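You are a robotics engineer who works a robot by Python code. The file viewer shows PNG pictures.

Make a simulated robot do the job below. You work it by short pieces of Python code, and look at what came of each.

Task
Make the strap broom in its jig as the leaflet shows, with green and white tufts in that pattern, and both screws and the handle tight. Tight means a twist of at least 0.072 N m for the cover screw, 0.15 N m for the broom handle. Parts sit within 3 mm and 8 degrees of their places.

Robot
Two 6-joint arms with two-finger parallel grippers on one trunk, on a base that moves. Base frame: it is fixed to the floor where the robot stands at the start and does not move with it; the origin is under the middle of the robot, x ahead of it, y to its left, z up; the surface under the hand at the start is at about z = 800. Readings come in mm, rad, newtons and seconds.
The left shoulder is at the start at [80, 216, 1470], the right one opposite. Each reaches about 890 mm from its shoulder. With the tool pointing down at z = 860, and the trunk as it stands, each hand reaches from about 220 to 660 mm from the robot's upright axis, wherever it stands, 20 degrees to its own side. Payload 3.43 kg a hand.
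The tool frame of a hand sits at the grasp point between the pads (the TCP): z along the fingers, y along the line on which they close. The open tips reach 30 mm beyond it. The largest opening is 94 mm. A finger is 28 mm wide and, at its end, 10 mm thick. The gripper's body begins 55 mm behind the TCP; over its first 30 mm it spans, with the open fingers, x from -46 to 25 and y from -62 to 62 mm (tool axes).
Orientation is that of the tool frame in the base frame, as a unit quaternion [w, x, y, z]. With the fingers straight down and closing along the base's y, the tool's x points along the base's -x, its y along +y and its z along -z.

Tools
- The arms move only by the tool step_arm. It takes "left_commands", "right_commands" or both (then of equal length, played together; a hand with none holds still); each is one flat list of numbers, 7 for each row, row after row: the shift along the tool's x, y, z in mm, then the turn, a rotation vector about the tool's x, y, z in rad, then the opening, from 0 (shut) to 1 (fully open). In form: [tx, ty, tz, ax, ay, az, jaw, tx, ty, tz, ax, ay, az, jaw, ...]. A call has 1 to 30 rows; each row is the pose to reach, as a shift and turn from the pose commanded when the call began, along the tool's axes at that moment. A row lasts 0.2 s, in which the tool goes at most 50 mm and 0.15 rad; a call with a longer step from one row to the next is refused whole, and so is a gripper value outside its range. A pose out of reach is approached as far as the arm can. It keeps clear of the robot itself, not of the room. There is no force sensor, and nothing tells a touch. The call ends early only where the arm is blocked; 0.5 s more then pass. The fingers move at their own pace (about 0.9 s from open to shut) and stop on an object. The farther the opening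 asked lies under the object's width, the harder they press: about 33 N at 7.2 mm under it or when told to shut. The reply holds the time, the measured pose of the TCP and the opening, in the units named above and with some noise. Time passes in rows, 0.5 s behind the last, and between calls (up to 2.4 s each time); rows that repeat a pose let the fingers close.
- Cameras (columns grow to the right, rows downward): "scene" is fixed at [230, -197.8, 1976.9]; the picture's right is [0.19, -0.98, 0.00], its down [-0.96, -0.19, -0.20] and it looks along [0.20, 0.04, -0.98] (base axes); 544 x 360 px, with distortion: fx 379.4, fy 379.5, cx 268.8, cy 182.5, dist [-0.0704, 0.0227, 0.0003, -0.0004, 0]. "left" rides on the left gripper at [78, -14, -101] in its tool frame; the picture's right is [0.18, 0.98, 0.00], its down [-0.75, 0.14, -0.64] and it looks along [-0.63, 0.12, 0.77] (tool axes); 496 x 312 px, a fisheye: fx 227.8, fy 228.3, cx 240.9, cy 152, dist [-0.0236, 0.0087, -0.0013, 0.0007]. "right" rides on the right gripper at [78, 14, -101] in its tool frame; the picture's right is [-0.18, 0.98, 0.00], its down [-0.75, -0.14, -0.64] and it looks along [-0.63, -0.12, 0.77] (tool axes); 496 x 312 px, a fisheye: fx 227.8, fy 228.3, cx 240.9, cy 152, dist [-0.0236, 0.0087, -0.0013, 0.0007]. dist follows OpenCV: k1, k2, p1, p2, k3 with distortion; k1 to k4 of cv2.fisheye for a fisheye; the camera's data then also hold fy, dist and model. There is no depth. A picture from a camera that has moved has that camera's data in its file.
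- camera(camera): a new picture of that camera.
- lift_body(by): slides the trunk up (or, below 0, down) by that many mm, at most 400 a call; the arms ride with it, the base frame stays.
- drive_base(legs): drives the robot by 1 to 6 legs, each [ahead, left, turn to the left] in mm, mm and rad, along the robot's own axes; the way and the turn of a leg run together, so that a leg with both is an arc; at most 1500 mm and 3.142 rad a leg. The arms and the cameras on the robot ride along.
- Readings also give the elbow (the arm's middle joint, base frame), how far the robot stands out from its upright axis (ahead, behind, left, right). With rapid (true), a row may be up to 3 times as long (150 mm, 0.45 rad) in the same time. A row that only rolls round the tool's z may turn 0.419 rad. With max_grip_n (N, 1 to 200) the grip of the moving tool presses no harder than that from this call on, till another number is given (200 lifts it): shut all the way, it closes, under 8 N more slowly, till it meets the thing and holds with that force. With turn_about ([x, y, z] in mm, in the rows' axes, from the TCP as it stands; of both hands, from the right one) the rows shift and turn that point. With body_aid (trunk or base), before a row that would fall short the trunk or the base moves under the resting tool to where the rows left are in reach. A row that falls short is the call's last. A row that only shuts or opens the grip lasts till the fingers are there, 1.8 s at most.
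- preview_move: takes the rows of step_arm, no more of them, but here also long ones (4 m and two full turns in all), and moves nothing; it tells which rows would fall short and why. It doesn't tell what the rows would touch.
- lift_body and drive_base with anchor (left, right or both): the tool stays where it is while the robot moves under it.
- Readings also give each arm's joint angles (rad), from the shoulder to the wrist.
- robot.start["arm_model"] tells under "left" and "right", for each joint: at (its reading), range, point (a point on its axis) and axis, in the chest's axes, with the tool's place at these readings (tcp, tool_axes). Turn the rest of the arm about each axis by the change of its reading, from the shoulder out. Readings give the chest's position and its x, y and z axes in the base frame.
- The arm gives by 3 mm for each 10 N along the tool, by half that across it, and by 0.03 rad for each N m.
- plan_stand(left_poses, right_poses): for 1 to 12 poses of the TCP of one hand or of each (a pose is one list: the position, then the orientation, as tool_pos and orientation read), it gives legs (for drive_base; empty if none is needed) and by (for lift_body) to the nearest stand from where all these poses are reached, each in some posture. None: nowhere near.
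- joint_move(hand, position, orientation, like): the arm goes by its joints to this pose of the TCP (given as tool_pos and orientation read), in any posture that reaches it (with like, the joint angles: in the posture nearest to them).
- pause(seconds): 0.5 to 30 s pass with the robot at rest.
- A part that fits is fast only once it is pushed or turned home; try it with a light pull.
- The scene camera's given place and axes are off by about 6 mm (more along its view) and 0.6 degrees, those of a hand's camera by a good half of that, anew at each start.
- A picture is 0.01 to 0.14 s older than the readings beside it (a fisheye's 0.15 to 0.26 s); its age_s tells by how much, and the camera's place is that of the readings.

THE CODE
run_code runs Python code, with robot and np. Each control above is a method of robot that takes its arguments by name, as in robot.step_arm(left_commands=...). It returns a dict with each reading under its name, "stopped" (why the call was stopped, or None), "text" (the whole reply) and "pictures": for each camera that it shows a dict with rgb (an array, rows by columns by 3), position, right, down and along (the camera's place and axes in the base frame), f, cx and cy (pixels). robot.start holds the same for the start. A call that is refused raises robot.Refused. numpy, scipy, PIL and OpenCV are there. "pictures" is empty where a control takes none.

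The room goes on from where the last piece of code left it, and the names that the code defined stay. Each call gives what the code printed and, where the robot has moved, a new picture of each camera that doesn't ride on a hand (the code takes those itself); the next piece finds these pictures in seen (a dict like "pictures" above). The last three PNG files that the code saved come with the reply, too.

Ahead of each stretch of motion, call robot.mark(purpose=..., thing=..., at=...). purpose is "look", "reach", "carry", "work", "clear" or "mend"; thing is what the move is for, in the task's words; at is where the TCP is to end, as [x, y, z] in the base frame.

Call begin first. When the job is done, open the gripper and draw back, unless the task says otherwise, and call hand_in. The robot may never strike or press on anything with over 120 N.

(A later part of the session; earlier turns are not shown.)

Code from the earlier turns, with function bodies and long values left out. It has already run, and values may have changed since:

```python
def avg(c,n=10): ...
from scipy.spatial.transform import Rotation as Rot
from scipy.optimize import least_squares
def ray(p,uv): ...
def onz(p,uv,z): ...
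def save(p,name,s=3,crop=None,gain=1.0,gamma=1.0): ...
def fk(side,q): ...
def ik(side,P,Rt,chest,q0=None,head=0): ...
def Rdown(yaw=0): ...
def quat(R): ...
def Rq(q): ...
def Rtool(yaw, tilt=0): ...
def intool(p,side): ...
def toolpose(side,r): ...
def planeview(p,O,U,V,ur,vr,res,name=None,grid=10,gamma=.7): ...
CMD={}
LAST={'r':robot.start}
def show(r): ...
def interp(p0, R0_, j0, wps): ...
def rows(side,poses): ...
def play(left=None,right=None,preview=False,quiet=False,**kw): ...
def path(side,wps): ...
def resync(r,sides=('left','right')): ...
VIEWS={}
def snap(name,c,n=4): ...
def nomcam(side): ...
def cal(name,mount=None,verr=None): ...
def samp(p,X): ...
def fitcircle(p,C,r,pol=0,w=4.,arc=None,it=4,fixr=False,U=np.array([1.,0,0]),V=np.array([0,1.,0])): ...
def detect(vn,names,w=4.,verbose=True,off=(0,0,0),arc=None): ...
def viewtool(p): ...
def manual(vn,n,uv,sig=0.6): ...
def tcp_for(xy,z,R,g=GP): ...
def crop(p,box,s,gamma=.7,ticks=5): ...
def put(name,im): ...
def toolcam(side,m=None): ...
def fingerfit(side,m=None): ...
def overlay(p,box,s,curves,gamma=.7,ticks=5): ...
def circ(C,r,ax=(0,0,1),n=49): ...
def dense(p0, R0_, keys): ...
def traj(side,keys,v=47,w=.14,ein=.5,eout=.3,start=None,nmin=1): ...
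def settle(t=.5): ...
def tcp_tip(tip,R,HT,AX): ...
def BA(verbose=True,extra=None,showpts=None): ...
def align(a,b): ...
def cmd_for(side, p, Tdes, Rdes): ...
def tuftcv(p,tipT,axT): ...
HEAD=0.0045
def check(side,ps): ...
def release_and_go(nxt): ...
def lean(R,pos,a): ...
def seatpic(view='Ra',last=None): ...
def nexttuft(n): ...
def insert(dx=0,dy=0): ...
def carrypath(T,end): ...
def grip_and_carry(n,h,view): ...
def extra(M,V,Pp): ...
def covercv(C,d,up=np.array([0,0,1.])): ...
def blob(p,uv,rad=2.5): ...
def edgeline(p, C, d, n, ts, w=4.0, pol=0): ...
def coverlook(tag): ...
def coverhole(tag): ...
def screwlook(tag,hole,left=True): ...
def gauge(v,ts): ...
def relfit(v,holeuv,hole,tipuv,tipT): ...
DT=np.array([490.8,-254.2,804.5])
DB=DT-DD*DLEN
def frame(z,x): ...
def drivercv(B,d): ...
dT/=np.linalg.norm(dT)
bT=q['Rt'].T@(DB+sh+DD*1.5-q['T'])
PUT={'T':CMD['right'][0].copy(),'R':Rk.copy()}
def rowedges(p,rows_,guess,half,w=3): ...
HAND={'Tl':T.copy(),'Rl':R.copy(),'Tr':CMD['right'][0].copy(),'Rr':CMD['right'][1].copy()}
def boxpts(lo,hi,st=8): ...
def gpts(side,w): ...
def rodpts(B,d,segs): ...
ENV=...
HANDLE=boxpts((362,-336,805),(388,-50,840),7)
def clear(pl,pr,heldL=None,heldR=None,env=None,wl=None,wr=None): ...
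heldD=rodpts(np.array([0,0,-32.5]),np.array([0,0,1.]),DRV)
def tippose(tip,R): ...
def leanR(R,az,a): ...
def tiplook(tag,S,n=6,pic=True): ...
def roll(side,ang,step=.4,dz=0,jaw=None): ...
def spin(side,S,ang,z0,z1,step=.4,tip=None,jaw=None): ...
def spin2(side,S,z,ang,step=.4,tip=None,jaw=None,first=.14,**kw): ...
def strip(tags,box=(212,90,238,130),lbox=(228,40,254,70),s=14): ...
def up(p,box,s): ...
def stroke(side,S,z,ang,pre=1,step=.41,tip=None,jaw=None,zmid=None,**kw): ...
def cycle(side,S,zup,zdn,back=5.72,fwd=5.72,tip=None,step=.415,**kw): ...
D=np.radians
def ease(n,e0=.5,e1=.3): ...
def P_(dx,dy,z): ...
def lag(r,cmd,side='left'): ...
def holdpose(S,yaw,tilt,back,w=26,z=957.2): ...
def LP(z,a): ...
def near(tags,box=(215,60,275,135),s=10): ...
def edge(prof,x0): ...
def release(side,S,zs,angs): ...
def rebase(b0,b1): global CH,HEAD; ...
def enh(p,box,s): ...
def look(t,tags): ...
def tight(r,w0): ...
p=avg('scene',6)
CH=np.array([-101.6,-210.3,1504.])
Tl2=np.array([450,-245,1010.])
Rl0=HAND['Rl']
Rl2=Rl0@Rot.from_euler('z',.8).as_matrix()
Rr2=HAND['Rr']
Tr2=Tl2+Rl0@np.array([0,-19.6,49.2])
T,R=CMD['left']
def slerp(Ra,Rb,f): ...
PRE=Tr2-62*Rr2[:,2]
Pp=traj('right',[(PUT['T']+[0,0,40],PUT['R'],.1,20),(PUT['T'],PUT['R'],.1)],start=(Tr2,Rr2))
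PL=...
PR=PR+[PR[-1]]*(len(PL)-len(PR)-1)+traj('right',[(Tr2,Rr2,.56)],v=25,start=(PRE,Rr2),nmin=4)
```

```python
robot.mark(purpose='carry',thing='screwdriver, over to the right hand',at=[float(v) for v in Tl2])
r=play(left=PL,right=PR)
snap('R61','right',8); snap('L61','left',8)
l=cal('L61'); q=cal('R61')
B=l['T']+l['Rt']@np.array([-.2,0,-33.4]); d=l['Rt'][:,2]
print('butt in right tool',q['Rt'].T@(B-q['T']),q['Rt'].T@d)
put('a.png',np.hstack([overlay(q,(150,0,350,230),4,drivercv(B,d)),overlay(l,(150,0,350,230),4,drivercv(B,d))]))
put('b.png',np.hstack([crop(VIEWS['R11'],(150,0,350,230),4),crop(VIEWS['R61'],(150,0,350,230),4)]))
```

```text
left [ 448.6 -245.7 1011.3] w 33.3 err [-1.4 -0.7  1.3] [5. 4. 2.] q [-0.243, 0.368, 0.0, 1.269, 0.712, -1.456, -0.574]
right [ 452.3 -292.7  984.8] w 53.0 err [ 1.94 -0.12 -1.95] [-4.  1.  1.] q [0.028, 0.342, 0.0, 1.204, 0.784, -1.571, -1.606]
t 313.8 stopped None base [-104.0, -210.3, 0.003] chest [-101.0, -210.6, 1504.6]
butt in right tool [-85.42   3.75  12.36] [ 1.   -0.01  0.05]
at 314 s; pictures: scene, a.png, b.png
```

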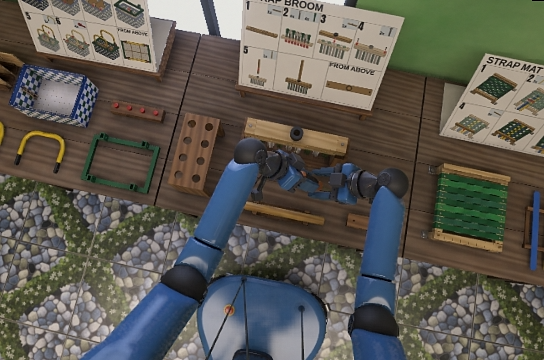

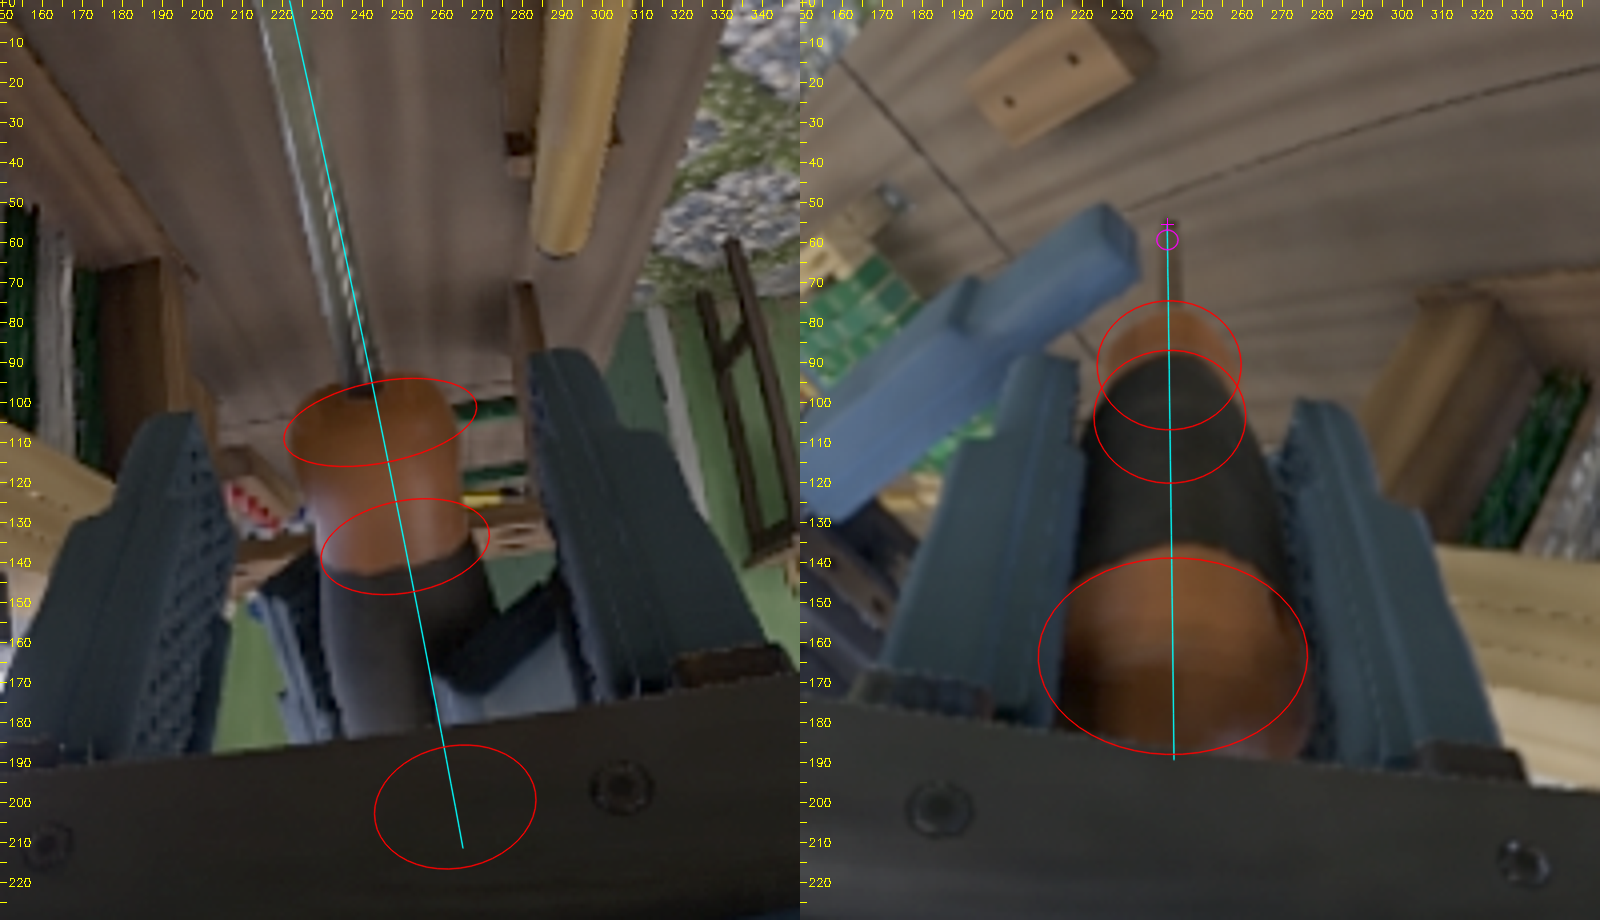

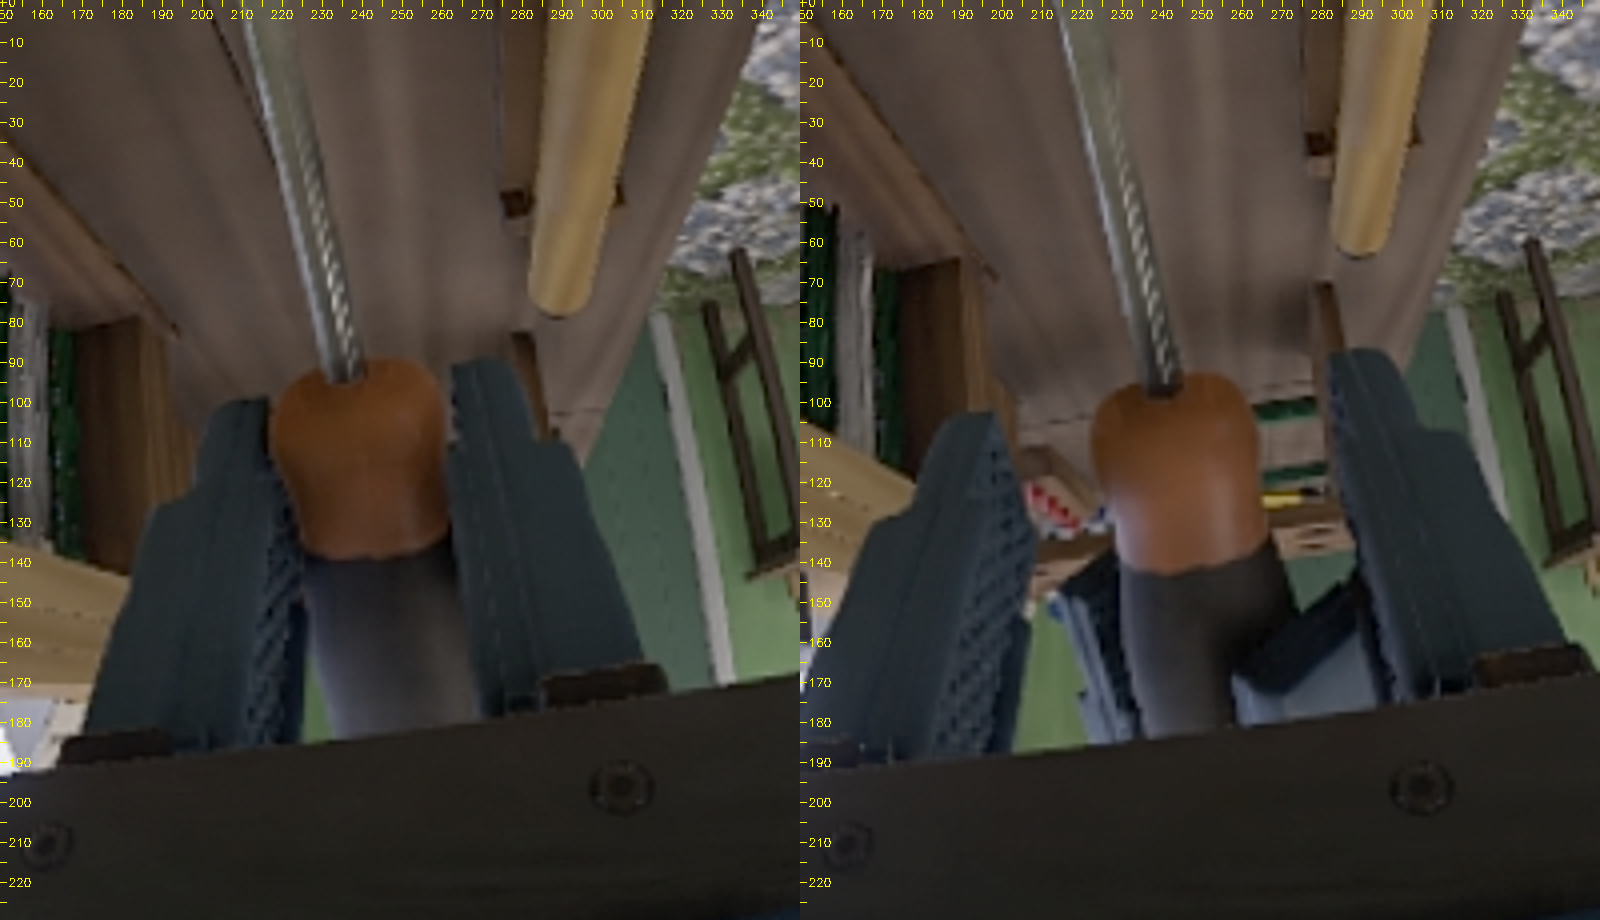

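```python
Tr,Rr=CMD['right']; Tr3=Tr+Rr@np.array([-2.0,2.6,0])
Tl,Rl=CMD['left']
WAIT=(np.array([462,-110,1135.]),Rl0)
PLr=traj('left',[(Tl-45*Rl[:,2],Rl,.62,20),(WAIT[0],WAIT[1],.62)],start=(Tl,Rl)); check('left',PLr)
heldR=rodpts(np.array([-82.5,0,13.]),np.array([1,0,.05]),[(0,105,16),(105,204,3.5)])
# after the trunk is 35 lower
CHs=CH.copy(); CH=CH-[0,0,35]
st=(Tr3-[0,0,35],Rr)
Rput=PUT['R']
keys=[(np.array([455,-320,950.]),Rtool(D(30),D(25)),.1,30),(np.array([470,-365,905.]),Rtool(D(-70),D(3)),.1,30),(PUT['T']+[0,0,22],Rput,.1,10),(PUT['T']+[0,0,3],Rput,.1)]
Pp=traj('right',keys,start=st,v=100,w=.3); check('right',Pp)
clear([(WAIT[0]-[0,0,35],WAIT[1],.62)],Pp,heldR=heldR,env=np.vstack([ENV,HANDLE]),wr=29)
Pp2=traj('right',keys,start=st); print(len(Pp2))
clear([(WAIT[0]-[0,0,35],WAIT[1],.62)],[(np.array([375.5,-226,z]),Rdown(D(y)),.5) for z,y in [(830,-90),(900,-90),(940,-45),(950,0)]])
CH=CHs
```

```text
rows 8 margins [1.66 1.5  0.98 2.07 0.1  2.43] err 0.0 q end [ 0.04  0.41  0.    1.59  0.79 -1.91  0.27]
rows 13 margins [1.68 1.29 0.74 2.12 0.48 1.16] err 0.0 q end [-0.1   0.5   0.    0.77 -0.   -1.27  1.84]
hands / left-env / right-env / table
 [[121 130 138 131 129 136 140 128 126 126 146 166 168]
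 [127 127 127 127 127 127 127 127 127 127 127 127 127]
 [ 56  48  45  27  16  10   4  21  32  36  25  18  16]
 [ 57  64  70  74  76  77  77  77  75  68  49  26   3]]
26
hands / left-env / right-env / table
 [[ 48  38  55  38]
 [127 127 127 127]
 [129 130 119 146]
 [  4  74 114 124]]
at 314 s; pictures: none, as the robot has not moved
```

```python
WAIT=(np.array([478,-95,1135.]),Rl0)
PLr=traj('left',[(Tl-45*Rl[:,2],Rl,.62,20),(WAIT[0],WAIT[1],.62)]); assert check('left',PLr)
robot.mark(purpose='reach',thing='screwdriver',at=[float(v) for v in Tr3])
r=play(right=[(Tr3,Rr,.4),(Tr3,Rr,.1),(Tr3,Rr,.1)],left=[(Tl,Rl,.1)])
assert 25<r['right_width']<33
robot.mark(purpose='clear',thing='screwdriver',at=[float(v) for v in WAIT[0]])
r=play(left=[(Tl,Rl,.62)]+PLr)
snap('R62','right',8)
put('b.png',np.hstack([crop(VIEWS['R11'],(190,0,300,190),7),crop(VIEWS['R62'],(190,0,300,190),7)]))
```

```text
rows 8 margins [1.66 1.51 1.05 2.07 0.1  2.43] err 0.0 q end [ 0.07  0.46  0.    1.52  0.79 -1.91  0.23]
left [ 448.8 -245.7 1011.1] w 33.3 err [-1.2 -0.7  1.1] [4. 3. 2.] q [-0.243, 0.368, 0.0, 1.269, 0.712, -1.456, -0.574]
right [ 452.  -290.4  986.3] w 27.2 err [ 4.24  0.77 -1.86] [-2.  3. -0.] q [0.024, 0.337, 0.0, 1.218, 0.784, -1.576, -1.595]
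t 315.1 stopped None base [-104.0, -210.3, 0.004] chest [-101.0, -210.5, 1504.6]
left [ 476.   -94.2 1137. ] w 58.1 err [-2.   0.8  2. ] [-4.  1.  5.] q [0.072, 0.452, 0.0, 1.531, 0.796, -1.909, 0.237]
right [ 451.7 -290.7  986.3] w 27.2 err [ 3.94  0.47 -1.86] [-2.  1. -1.] q [0.024, 0.335, 0.0, 1.222, 0.784, -1.576, -1.595]
t 317.7 stopped None base [-104.0, -210.3, 0.004] chest [-100.8, -210.5, 1504.6]
at 318 s; pictures: scene, b.png
```

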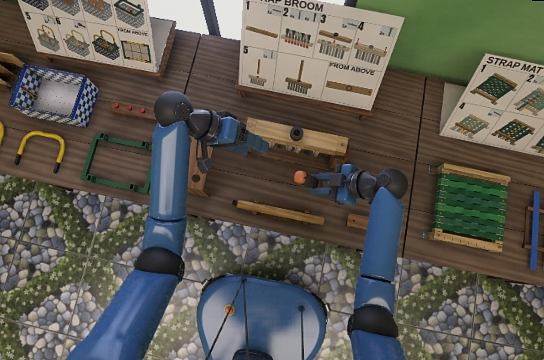

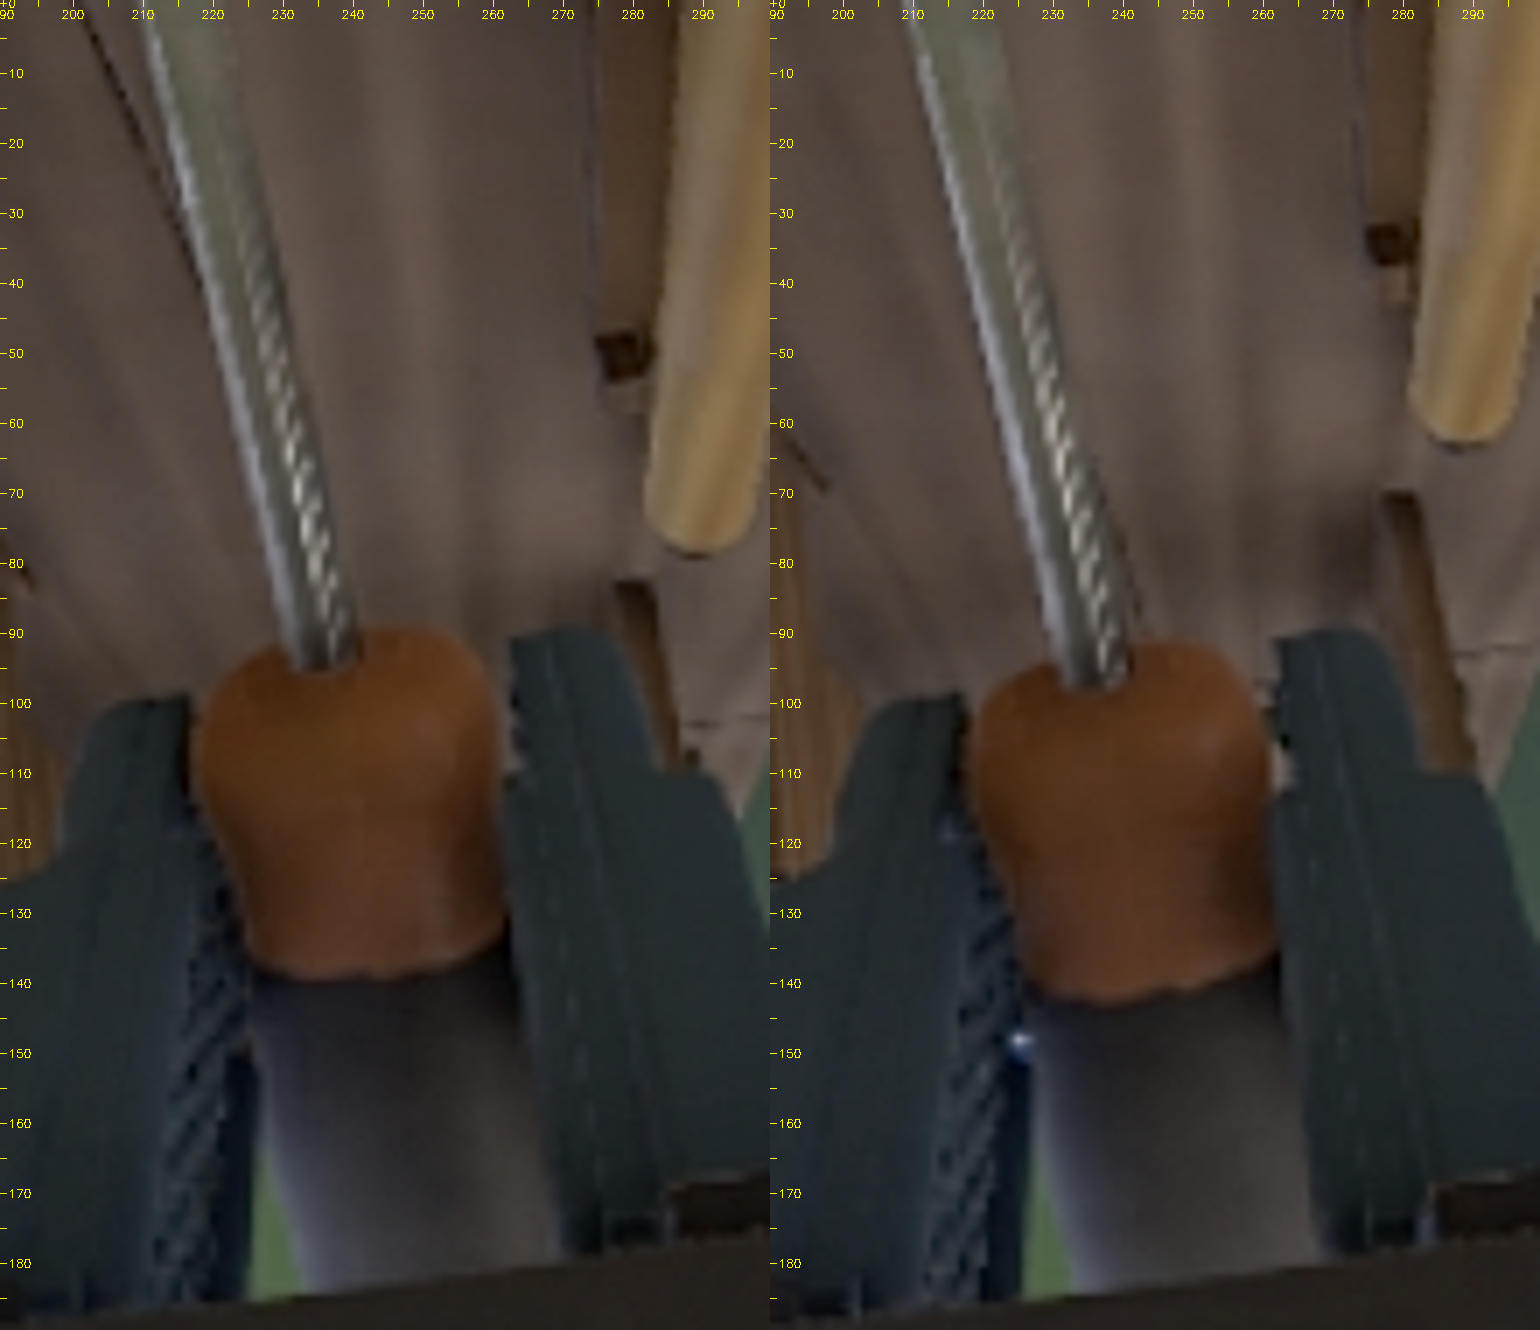

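```python
snap('S63','scene',10)
CHs=CH.copy(); CH=CH-[0,0,35]
st=(CMD['right'][0]-[0,0,35],CMD['right'][1])
keys=[(np.array([460,-325,950.]),Rtool(D(35),D(14)),.1,30),(np.array([472,-368,905.]),Rtool(D(-68),D(0)),.1,30),(PUT['T']+[-1,0,30],Rput,.1,10),(PUT['T']+[-1,0,9],Rput,.1)]
Pp=traj('right',keys,start=st,v=50,w=.27); ok=check('right',Pp)
clear([(WAIT[0]-[0,0,35],WAIT[1],.62)],Pp,heldR=heldR,env=np.vstack([ENV,HANDLE]),wr=29)
CH=CHs
```

```text
rows 15 margins [1.71 1.38 0.78 2.14 0.46 1.16] err 0.0 q end [-0.1   0.48  0.    0.82 -0.   -1.3   1.84]
hands / left-env / right-env / table
 [[132 140 154 145 140 143 154 158 154 147 140 147 164 181 184]
 [117 117 117 117 117 117 117 117 117 117 117 117 117 117 117]
 [ 58  55  49  31  18   8   2   4  16  29  32  32  22  17  17]
 [ 58  68  78  86  91  93  92  91  89  83  75  63  45  23   9]]
at 318 s; pictures: none, as the robot has not moved
```

```python
CH=CH-[0,0,35]
keys=[(np.array([432,-335,948.]),Rtool(D(35),D(14)),.1,30),(np.array([445,-372,900.]),Rtool(D(-68),D(0)),.1,30),(PUT['T']+[-2,0,30],Rput,.1,10),(PUT['T']+[-1,0,9],Rput,.1)]
Pp=traj('right',keys,start=st,v=50,w=.27); ok=check('right',Pp)
clear([(WAIT[0]-[0,0,35],WAIT[1],.62)],Pp,heldR=heldR,env=np.vstack([ENV,HANDLE]),wr=29)
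CH=CHs
```

```text
rows 15 margins [1.71 1.32 0.78 2.14 0.44 1.16] err 0.0 q end [-0.1   0.48  0.    0.82 -0.   -1.3   1.84]
hands / left-env / right-env / table
 [[134 143 159 158 153 153 163 171 167 162 151 151 166 181 184]
 [117 117 117 117 117 117 117 117 117 117 117 117 117 117 117]
 [ 56  53  59  52  42  26  23  23  36  37  32  38  32  18  17]
 [ 58  67  77  85  89  90  89  88  85  79  71  60  44  23   9]]
at 318 s; pictures: none, as the robot has not moved
```

```python
robot.mark(purpose='carry',thing='screwdriver, back to its place',at=[float(v) for v in PUT['T']])
z0=LAST['r']['chest position'][2]
r=robot.lift_body(by=-35); dz=r['chest position'][2]-z0; print(dz)
for s in CMD: CMD[s][0]=CMD[s][0]+[0,0,-35]
CH=CH+[0,0,-35]; show(r)
assert abs(dz+35)<4
r=play(right=Pp,rapid=True)
snap('R63','right',10); q=cal('R63')
B=q['T']+q['Rt']@np.array([-83,0,13.]); d=q['Rt']@np.array([1,0,.04]); print(B,B+204*d)
save(VIEWS['R63'],'a.png',3,gamma=.7)
```

```text
-32.299999999999955
left [ 474.9  -96.6 1102.1] w 58.1 err [-3.1 -1.6  2.1] [-4. -4.  3.] q [0.07, 0.45, 0.0, 1.527, 0.794, -1.906, 0.232]
right [ 450.2 -289.9  951.9] w 27.2 err [ 2.44  1.27 -1.26] [-2. -1.  1.] q [0.024, 0.337, 0.0, 1.211, 0.784, -1.569, -1.6]
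t 318.8 stopped None base [-104.0, -210.3, 0.004] chest [-101.5, -209.1, 1472.3]
left [ 477.9  -95.8 1100.4] w 58.1 err [-0.1 -0.8  0.4] [-4. -2.  2.] q [0.07, 0.45, 0.0, 1.525, 0.794, -1.904, 0.232]
right [ 476.7 -374.1  836.9] w 27.2 err [ 4.66 -0.58 -2.14] [ 3. -0.  3.] q [-0.096, 0.496, 0.0, 0.78, 0.002, -1.274, 1.833]
t 322.3 stopped None base [-104.0, -210.3, 0.004] chest [-101.0, -209.1, 1472.2]
[ 463.6  -456.62  823.57] [ 496.07 -255.2   815.83]
at 322 s; pictures: scene, a.png
```

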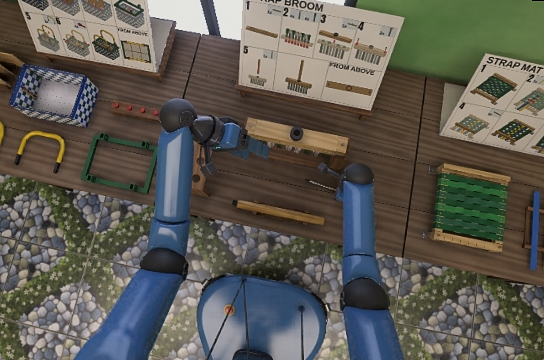

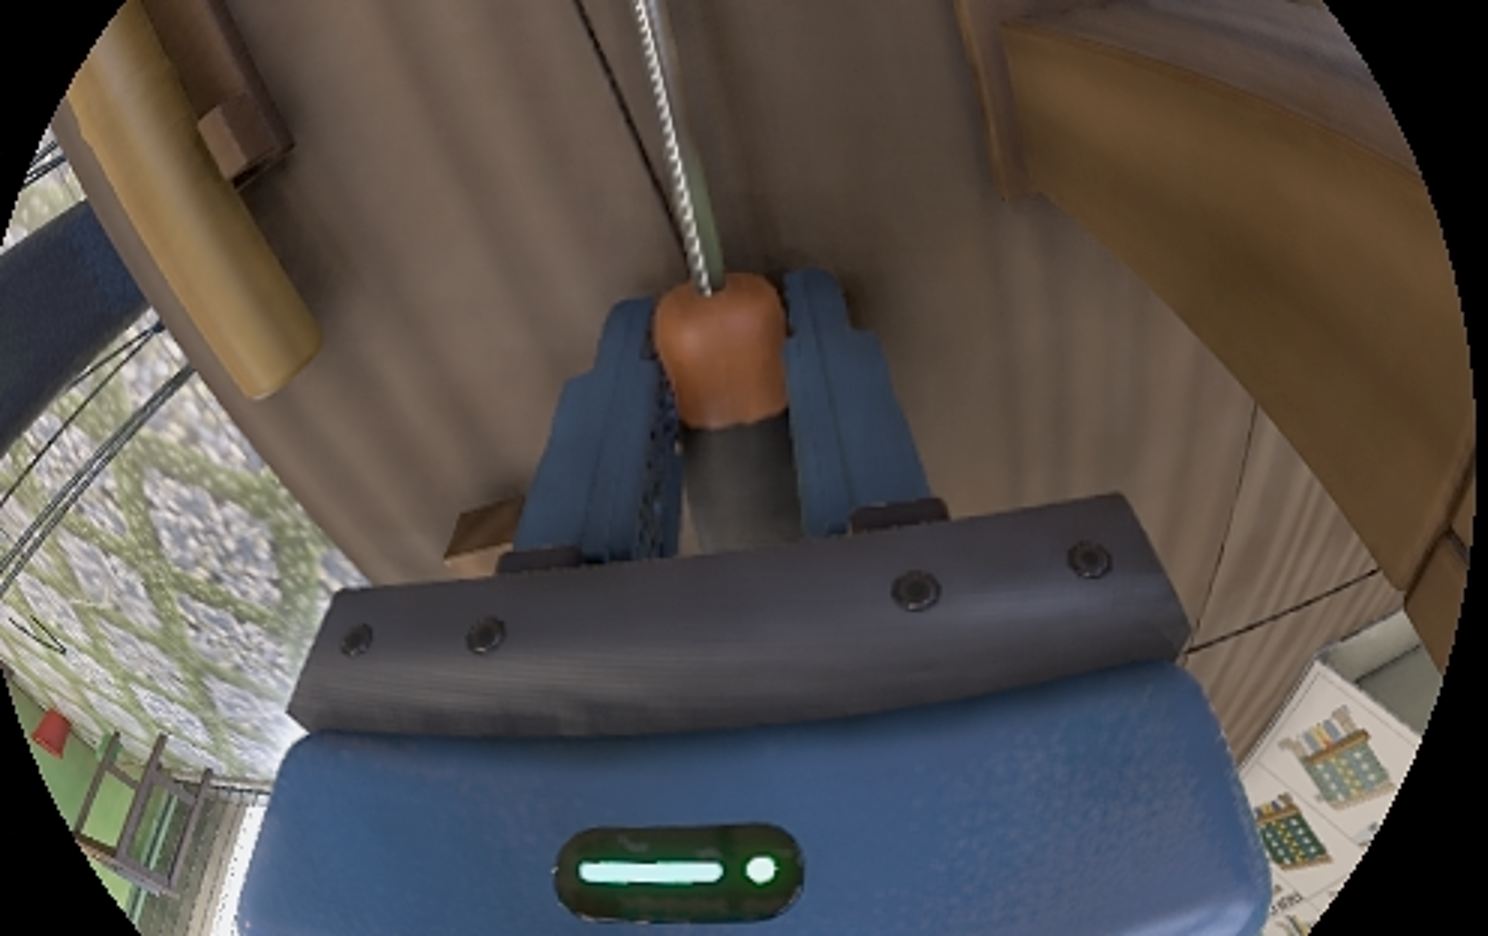

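```python
def hcv(A,Bv,r=12.5):
    d=(Bv-A)/np.linalg.norm(Bv-A); L=np.linalg.norm(Bv-A)
    return [(np.array([A+d*s for s in np.linspace(0,L,30)]),(0,255,255))]+[(circ(A+d*s,r,d),(255,0,0)) for s in (0,55,110,165,L-15)]+[(circ(Bv,8.5,d),(255,0,255))]
HA=np.array([375.5,-336,826.]); HB=np.array([375.5,-50,826.])
s=cal('S63'); q62=cal('R62'); q63=cal('R63')
put('a.png',overlay(s,(225,190,335,235),16,hcv(HA,HB)))
put('b.png',np.hstack([overlay(q63,(10,0,130,150),7,hcv(HA,HB)),overlay(q62,(255,0,325,75),14,hcv(HA,HB))]))
put('c.png',crop(s,(225,190,335,235),16))
```

```text
at 322 s; pictures: a.png, b.png, c.png
```

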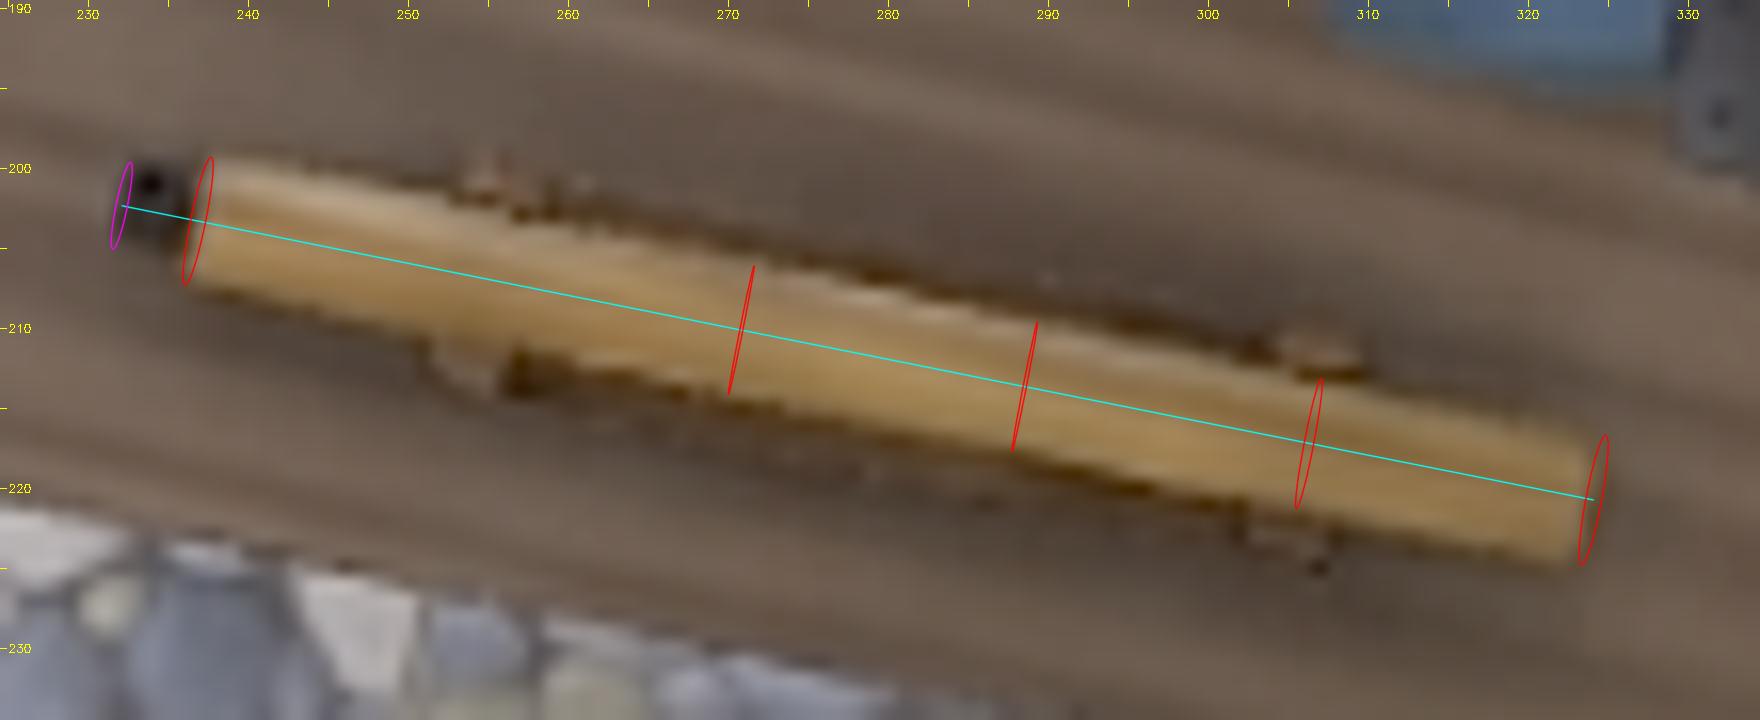

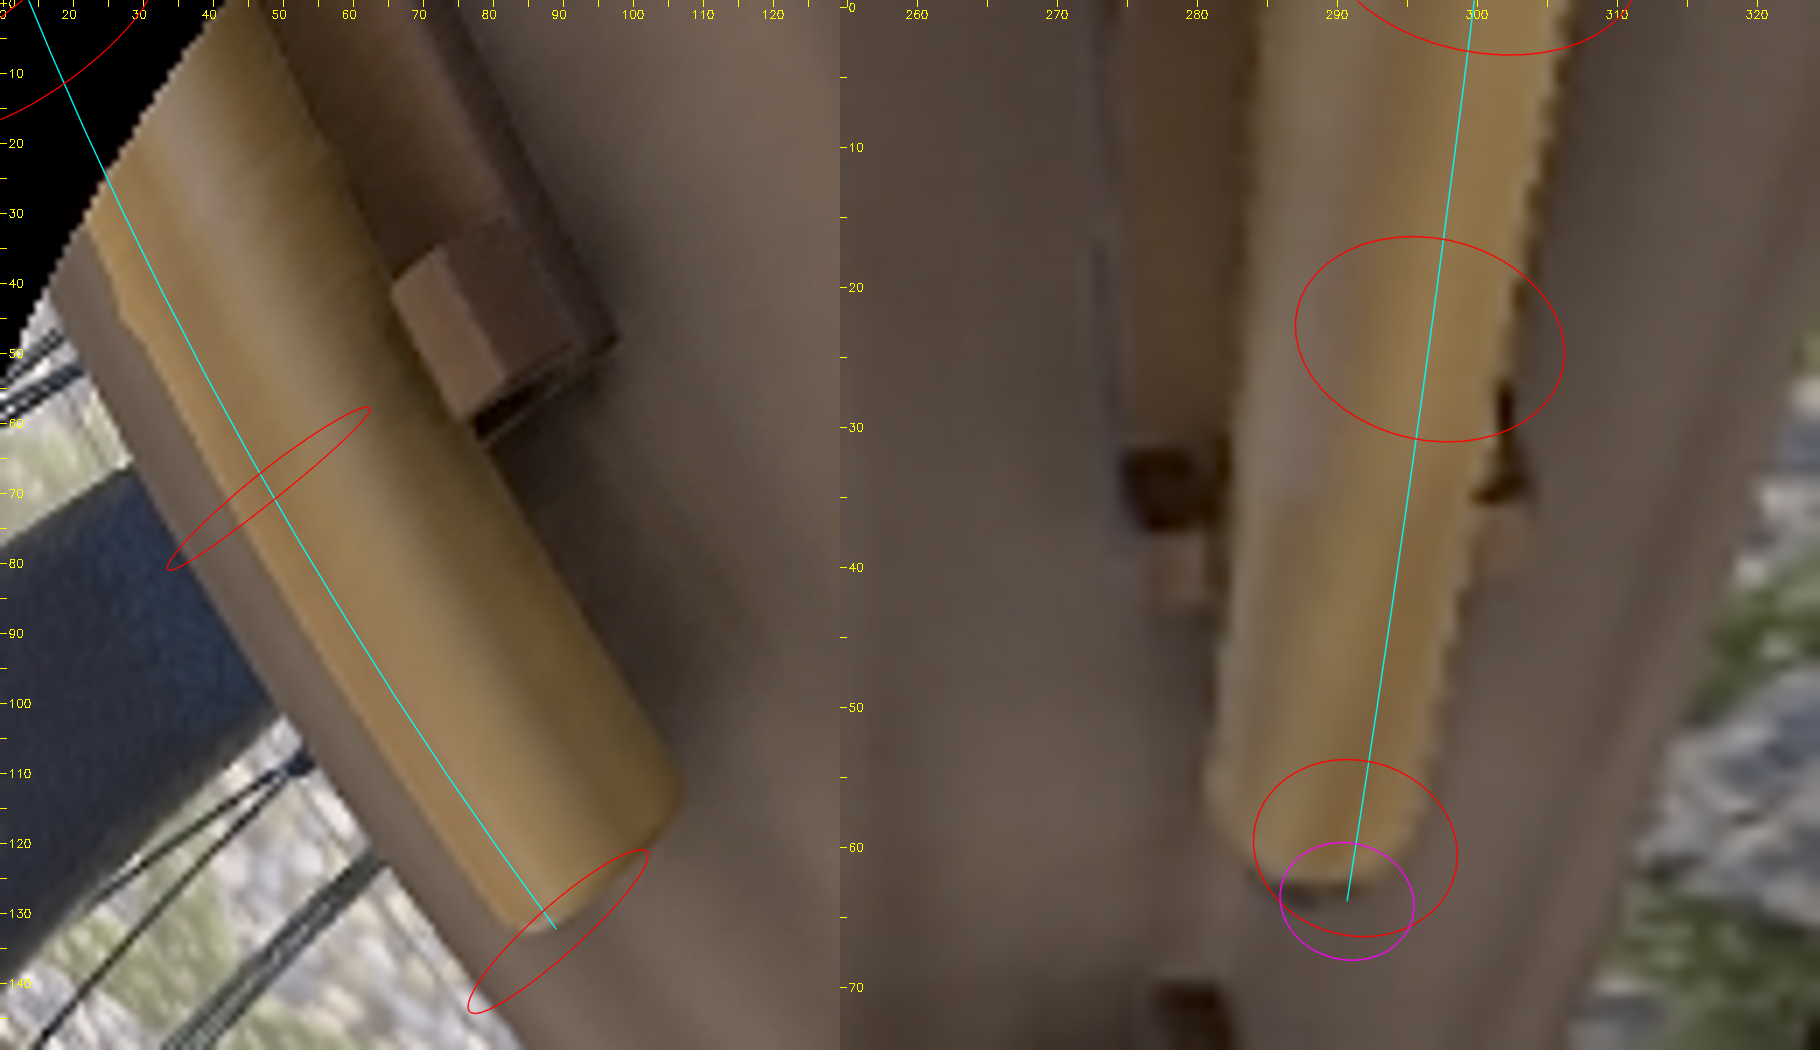

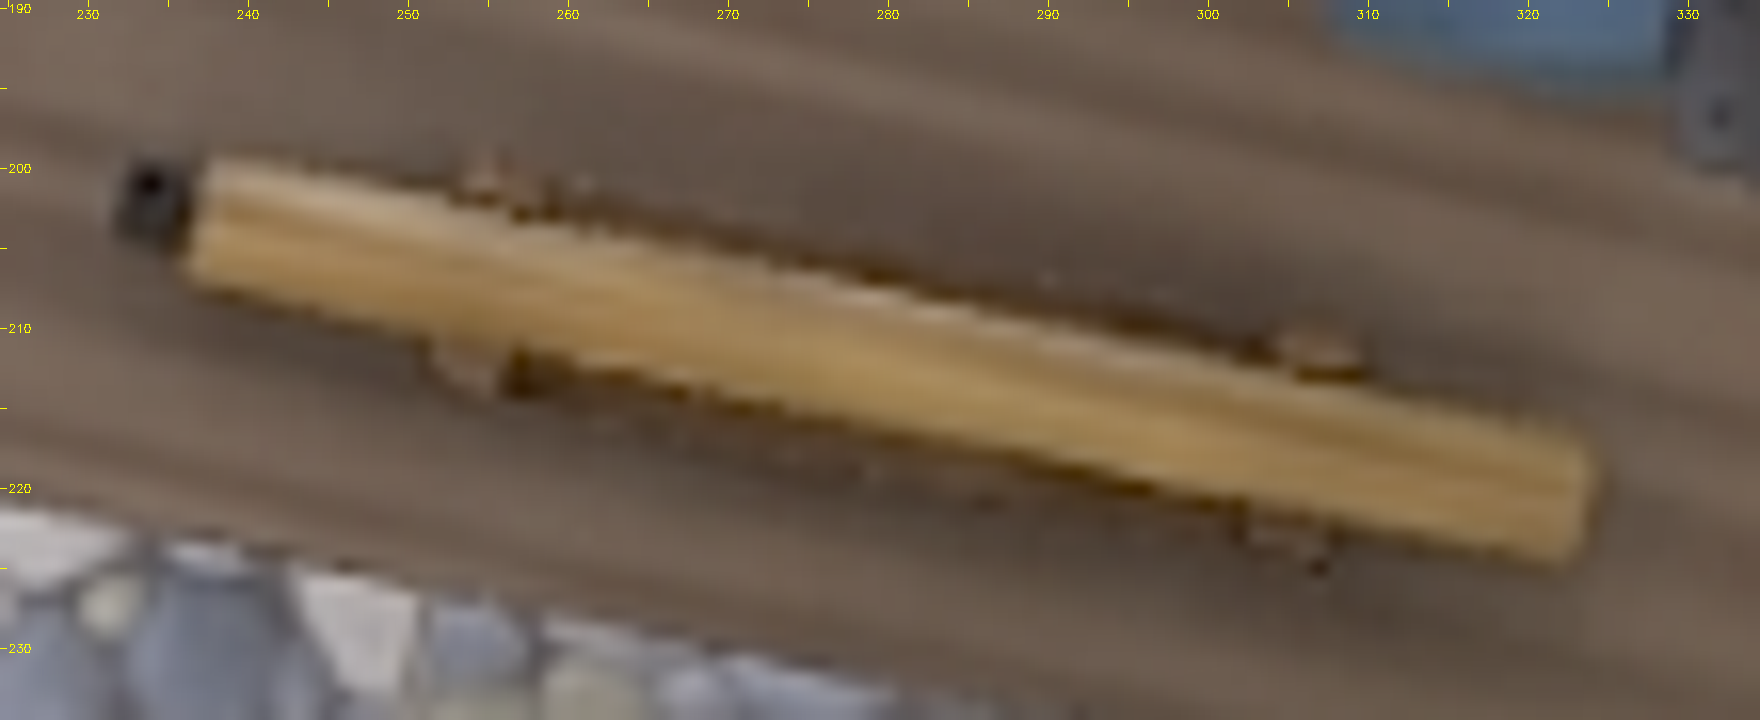

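```python
E=[(q63,[(47.4,0),(65.2,39.5),(80.9,68),(106.6,110.2),(23.1,33.8),(43.8,73.1),(80.9,130.9)],1),(q62,[(284.6,0),(282.7,28),(280.6,55.2),(306.5,0),(301.6,26.6),(296.6,55.9)],.7),(s,[(237.6,199.3),(236.1,207.2),(323.8,216.6),(322.5,224.7)],.4)]
def rd(p,u):
    v=ray(p,np.array(u,float)); v=np.array(v).reshape(-1)[-3:]; return v/np.linalg.norm(v)
def res(x):
    A=np.array([x[0],-336,x[1]]); B_=np.array([x[2],-50,x[3]]); d=(B_-A)/np.linalg.norm(B_-A); o=[]
    for p,us,w in E:
        for u in us:
            n=np.cross(rd(p,u),d); n/=np.linalg.norm(n); o.append(w*(abs((A-p['position'])@n)-x[4]))
    o.append(.5*(x[1]-x[3])); return o
f=least_squares(res,[376,818,376,818,12.5]); print(f.x,f.fun.round(1))
x=f.x; HA=np.array([x[0],-336,x[1]]); HB=np.array([x[2],-50,x[3]]); dH=(HB-HA)/np.linalg.norm(HB-HA)
for u in [(323.9,220.6),(236.7,203.2),(231.8,202.2)]: print(onz(s,np.array(u),x[1]))
put('b.png',np.hstack([overlay(q63,(10,0,130,150),7,hcv(HA,HB,x[4])),overlay(q62,(255,0,325,75),14,hcv(HA,HB,x[4]))]))
```

```text
[376.14 815.54 378.08 815.16  12.68] [ 0.3 -0.4 -0.2 -0.3 -0.2 -0.3 -0.1  0.1  0.4  0.7  0.  -0.1  0.8 -0.5  0.3  0.1 -0.2  0.2]
[[ 377.13 -336.58  815.54]]
[[377.06 -63.14 815.54]]
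[[377.11 -47.6  815.54]]
at 322 s; pictures: b.png
```

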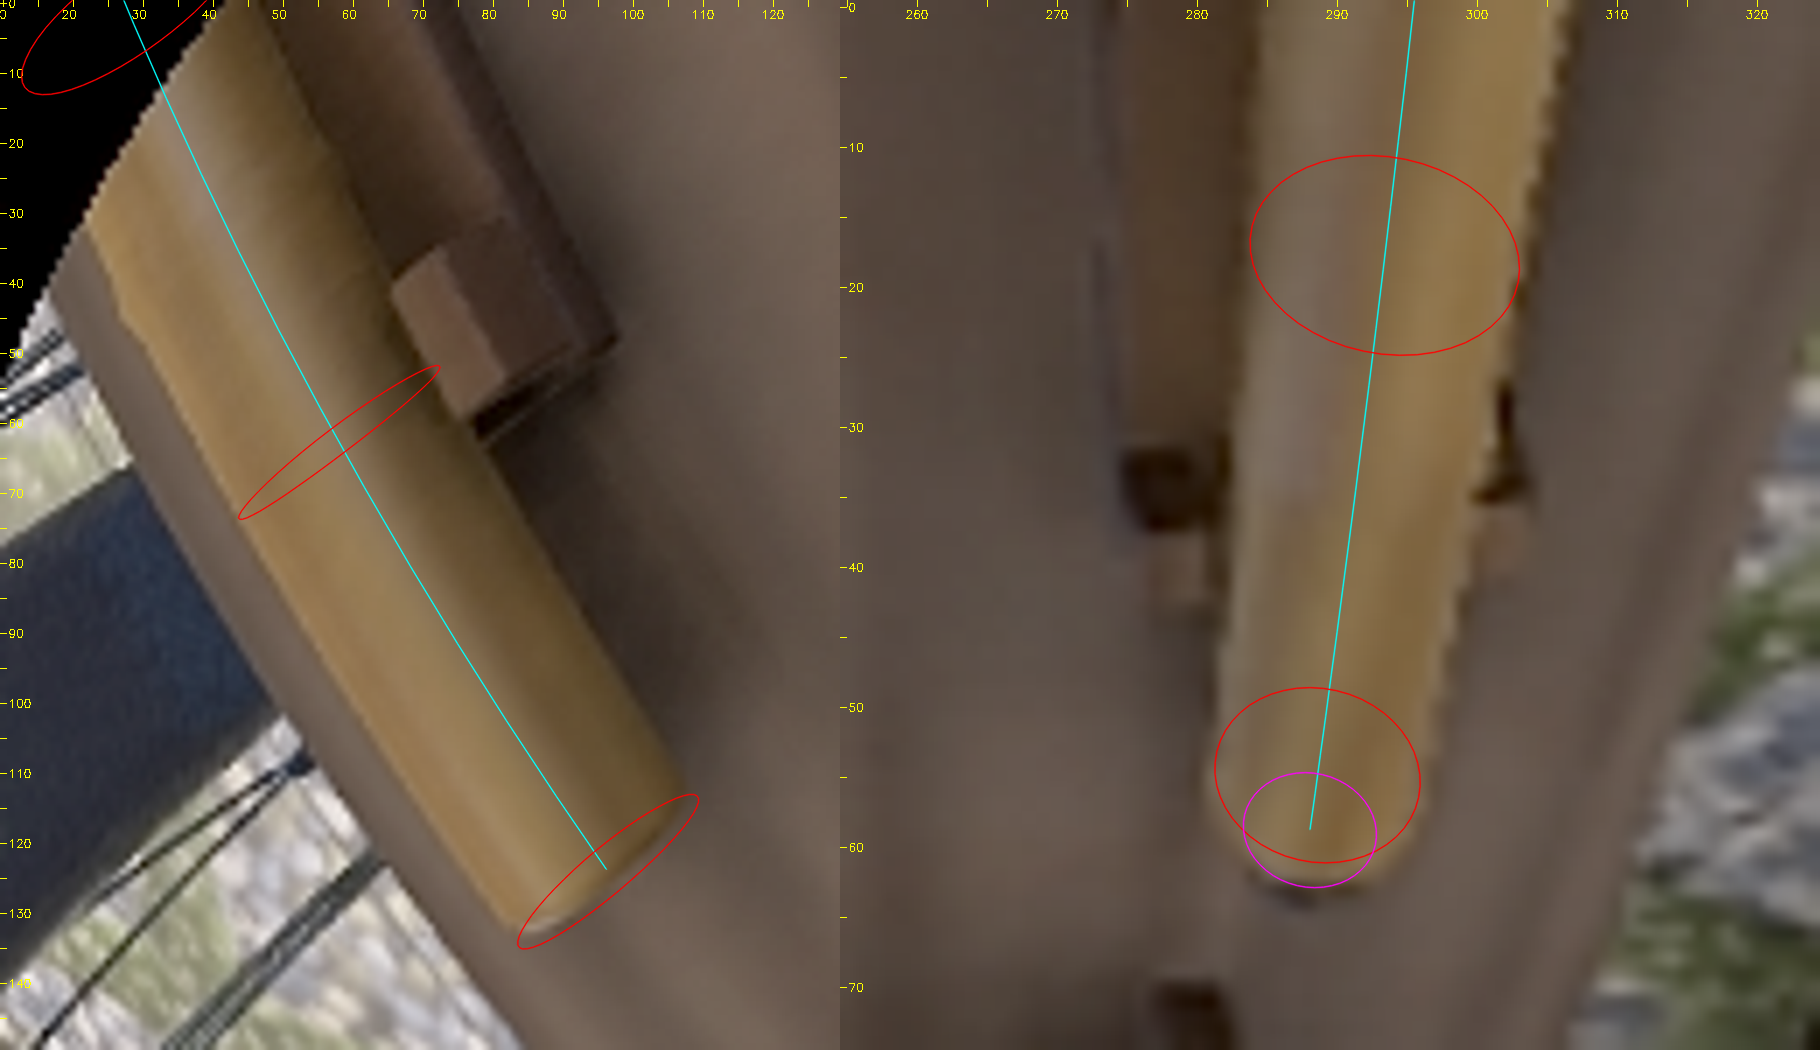

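```python
T,R=CMD['right']; Tput=np.array([469.8,-373.2,831.0])
robot.mark(purpose='carry',thing='screwdriver, back to its place',at=[473.,-373.5,829.])
r=play(right=[(T+(Tput-T)*.7,R,.1),(Tput,R,.1)])
assert r['right_tool_pos'][2]<832.5
Rg=Rdown(D(-90)); Tg=np.array([374.5,-227.5,839.5])
P=[(Tput,R,.56)]+traj('right',[(Tput+[0,0,36],R,.56,14),(np.array([385,-242,888.]),Rg,.56,25),(Tg+[0,0,26],Rg,.56,8),(Tg,Rg,.56)],v=42)
check('right',P); clear([(CMD['left'][0],CMD['left'][1],.62)],P,env=np.vstack([ENV,rodpts(np.array([377,-336,815.4]),np.array([0,1.,0]),[(0,288,12.7)]),rodpts(DB,(DT-DB)/205,[(0,105,15),(105,204,3)])]))
```

```text
left [ 477.8  -95.7 1100.6] w 58.1 err [-0.2 -0.7  0.6] [-4. -2.  2.] q [0.07, 0.45, 0.0, 1.525, 0.794, -1.904, 0.23]
right [ 474.  -373.9  829.7] w 27.2 err [ 4.2 -0.7 -1.3] [ 1. -2.  5.] q [-0.099, 0.503, 0.0, 0.745, 0.0, -1.246, 1.833]
t 323.0 stopped None base [-104.0, -210.3, 0.004] chest [-101.3, -209.0, 1472.3]
rows 9 margins [1.41 1.41 0.75 2.86 0.45 0.97] err 0.0 q end [-0.46  0.28  0.    1.14  0.   -1.41  2.03]
hands / left-env / right-env / table
 [[185 183 155 131 109  80  63  62  65]
 [117 117 117 117 117 117 117 117 117]
 [ 10  13  18  25  22  27  26  12  11]
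 [  5  23  44  49  54  59  50  24  14]]
at 323 s; pictures: scene
```

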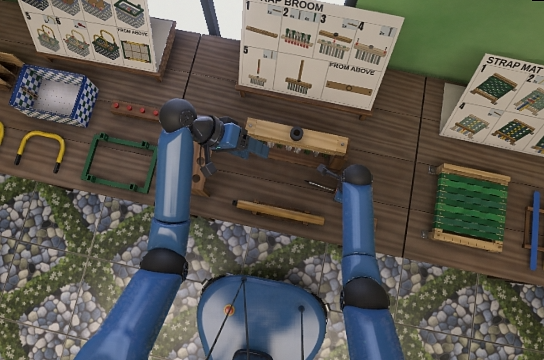

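```python
robot.mark(purpose='reach',thing='broom handle',at=[377.,-227.5,837.])
r=play(right=P+[P[-1]])
snap('R64','right',10); q=cal('R64'); snap('S64','scene',6)
HA=np.array([377,-335.5,815.4]); HB=np.array([377,-47.5,815.4])
print(q['Rt'].T@(HA-q['T']),q['Rt'].T@(HB-q['T']))
put('a.png',overlay(q,(150,0,350,200),5,hcv(HA,HB,12.7)))
put('b.png',overlay(cal('S64'),(280,160,390,230),12,drivercv(DB,(DT-DB)/np.linalg.norm(DT-DB))))
```

```text
left [ 477.4  -95.6 1100.7] w 58.1 err [-0.6 -0.6  0.7] [-4. -4.  3.] q [0.07, 0.45, 0.0, 1.525, 0.794, -1.904, 0.23]
right [ 376.6 -227.1  838.3] w 52.3 err [ 2.1  0.4 -1.2] [ 0. -3.  1.] q [-0.459, 0.286, 0.0, 1.117, -0.002, -1.401, 2.035]
t 325.9 stopped None base [-104.0, -210.3, 0.004] chest [-101.7, -208.9, 1472.2]
[-108.13    0.03   22.9 ] [179.87   0.25  22.62]
at 326 s; pictures: scene, a.png, b.png
```

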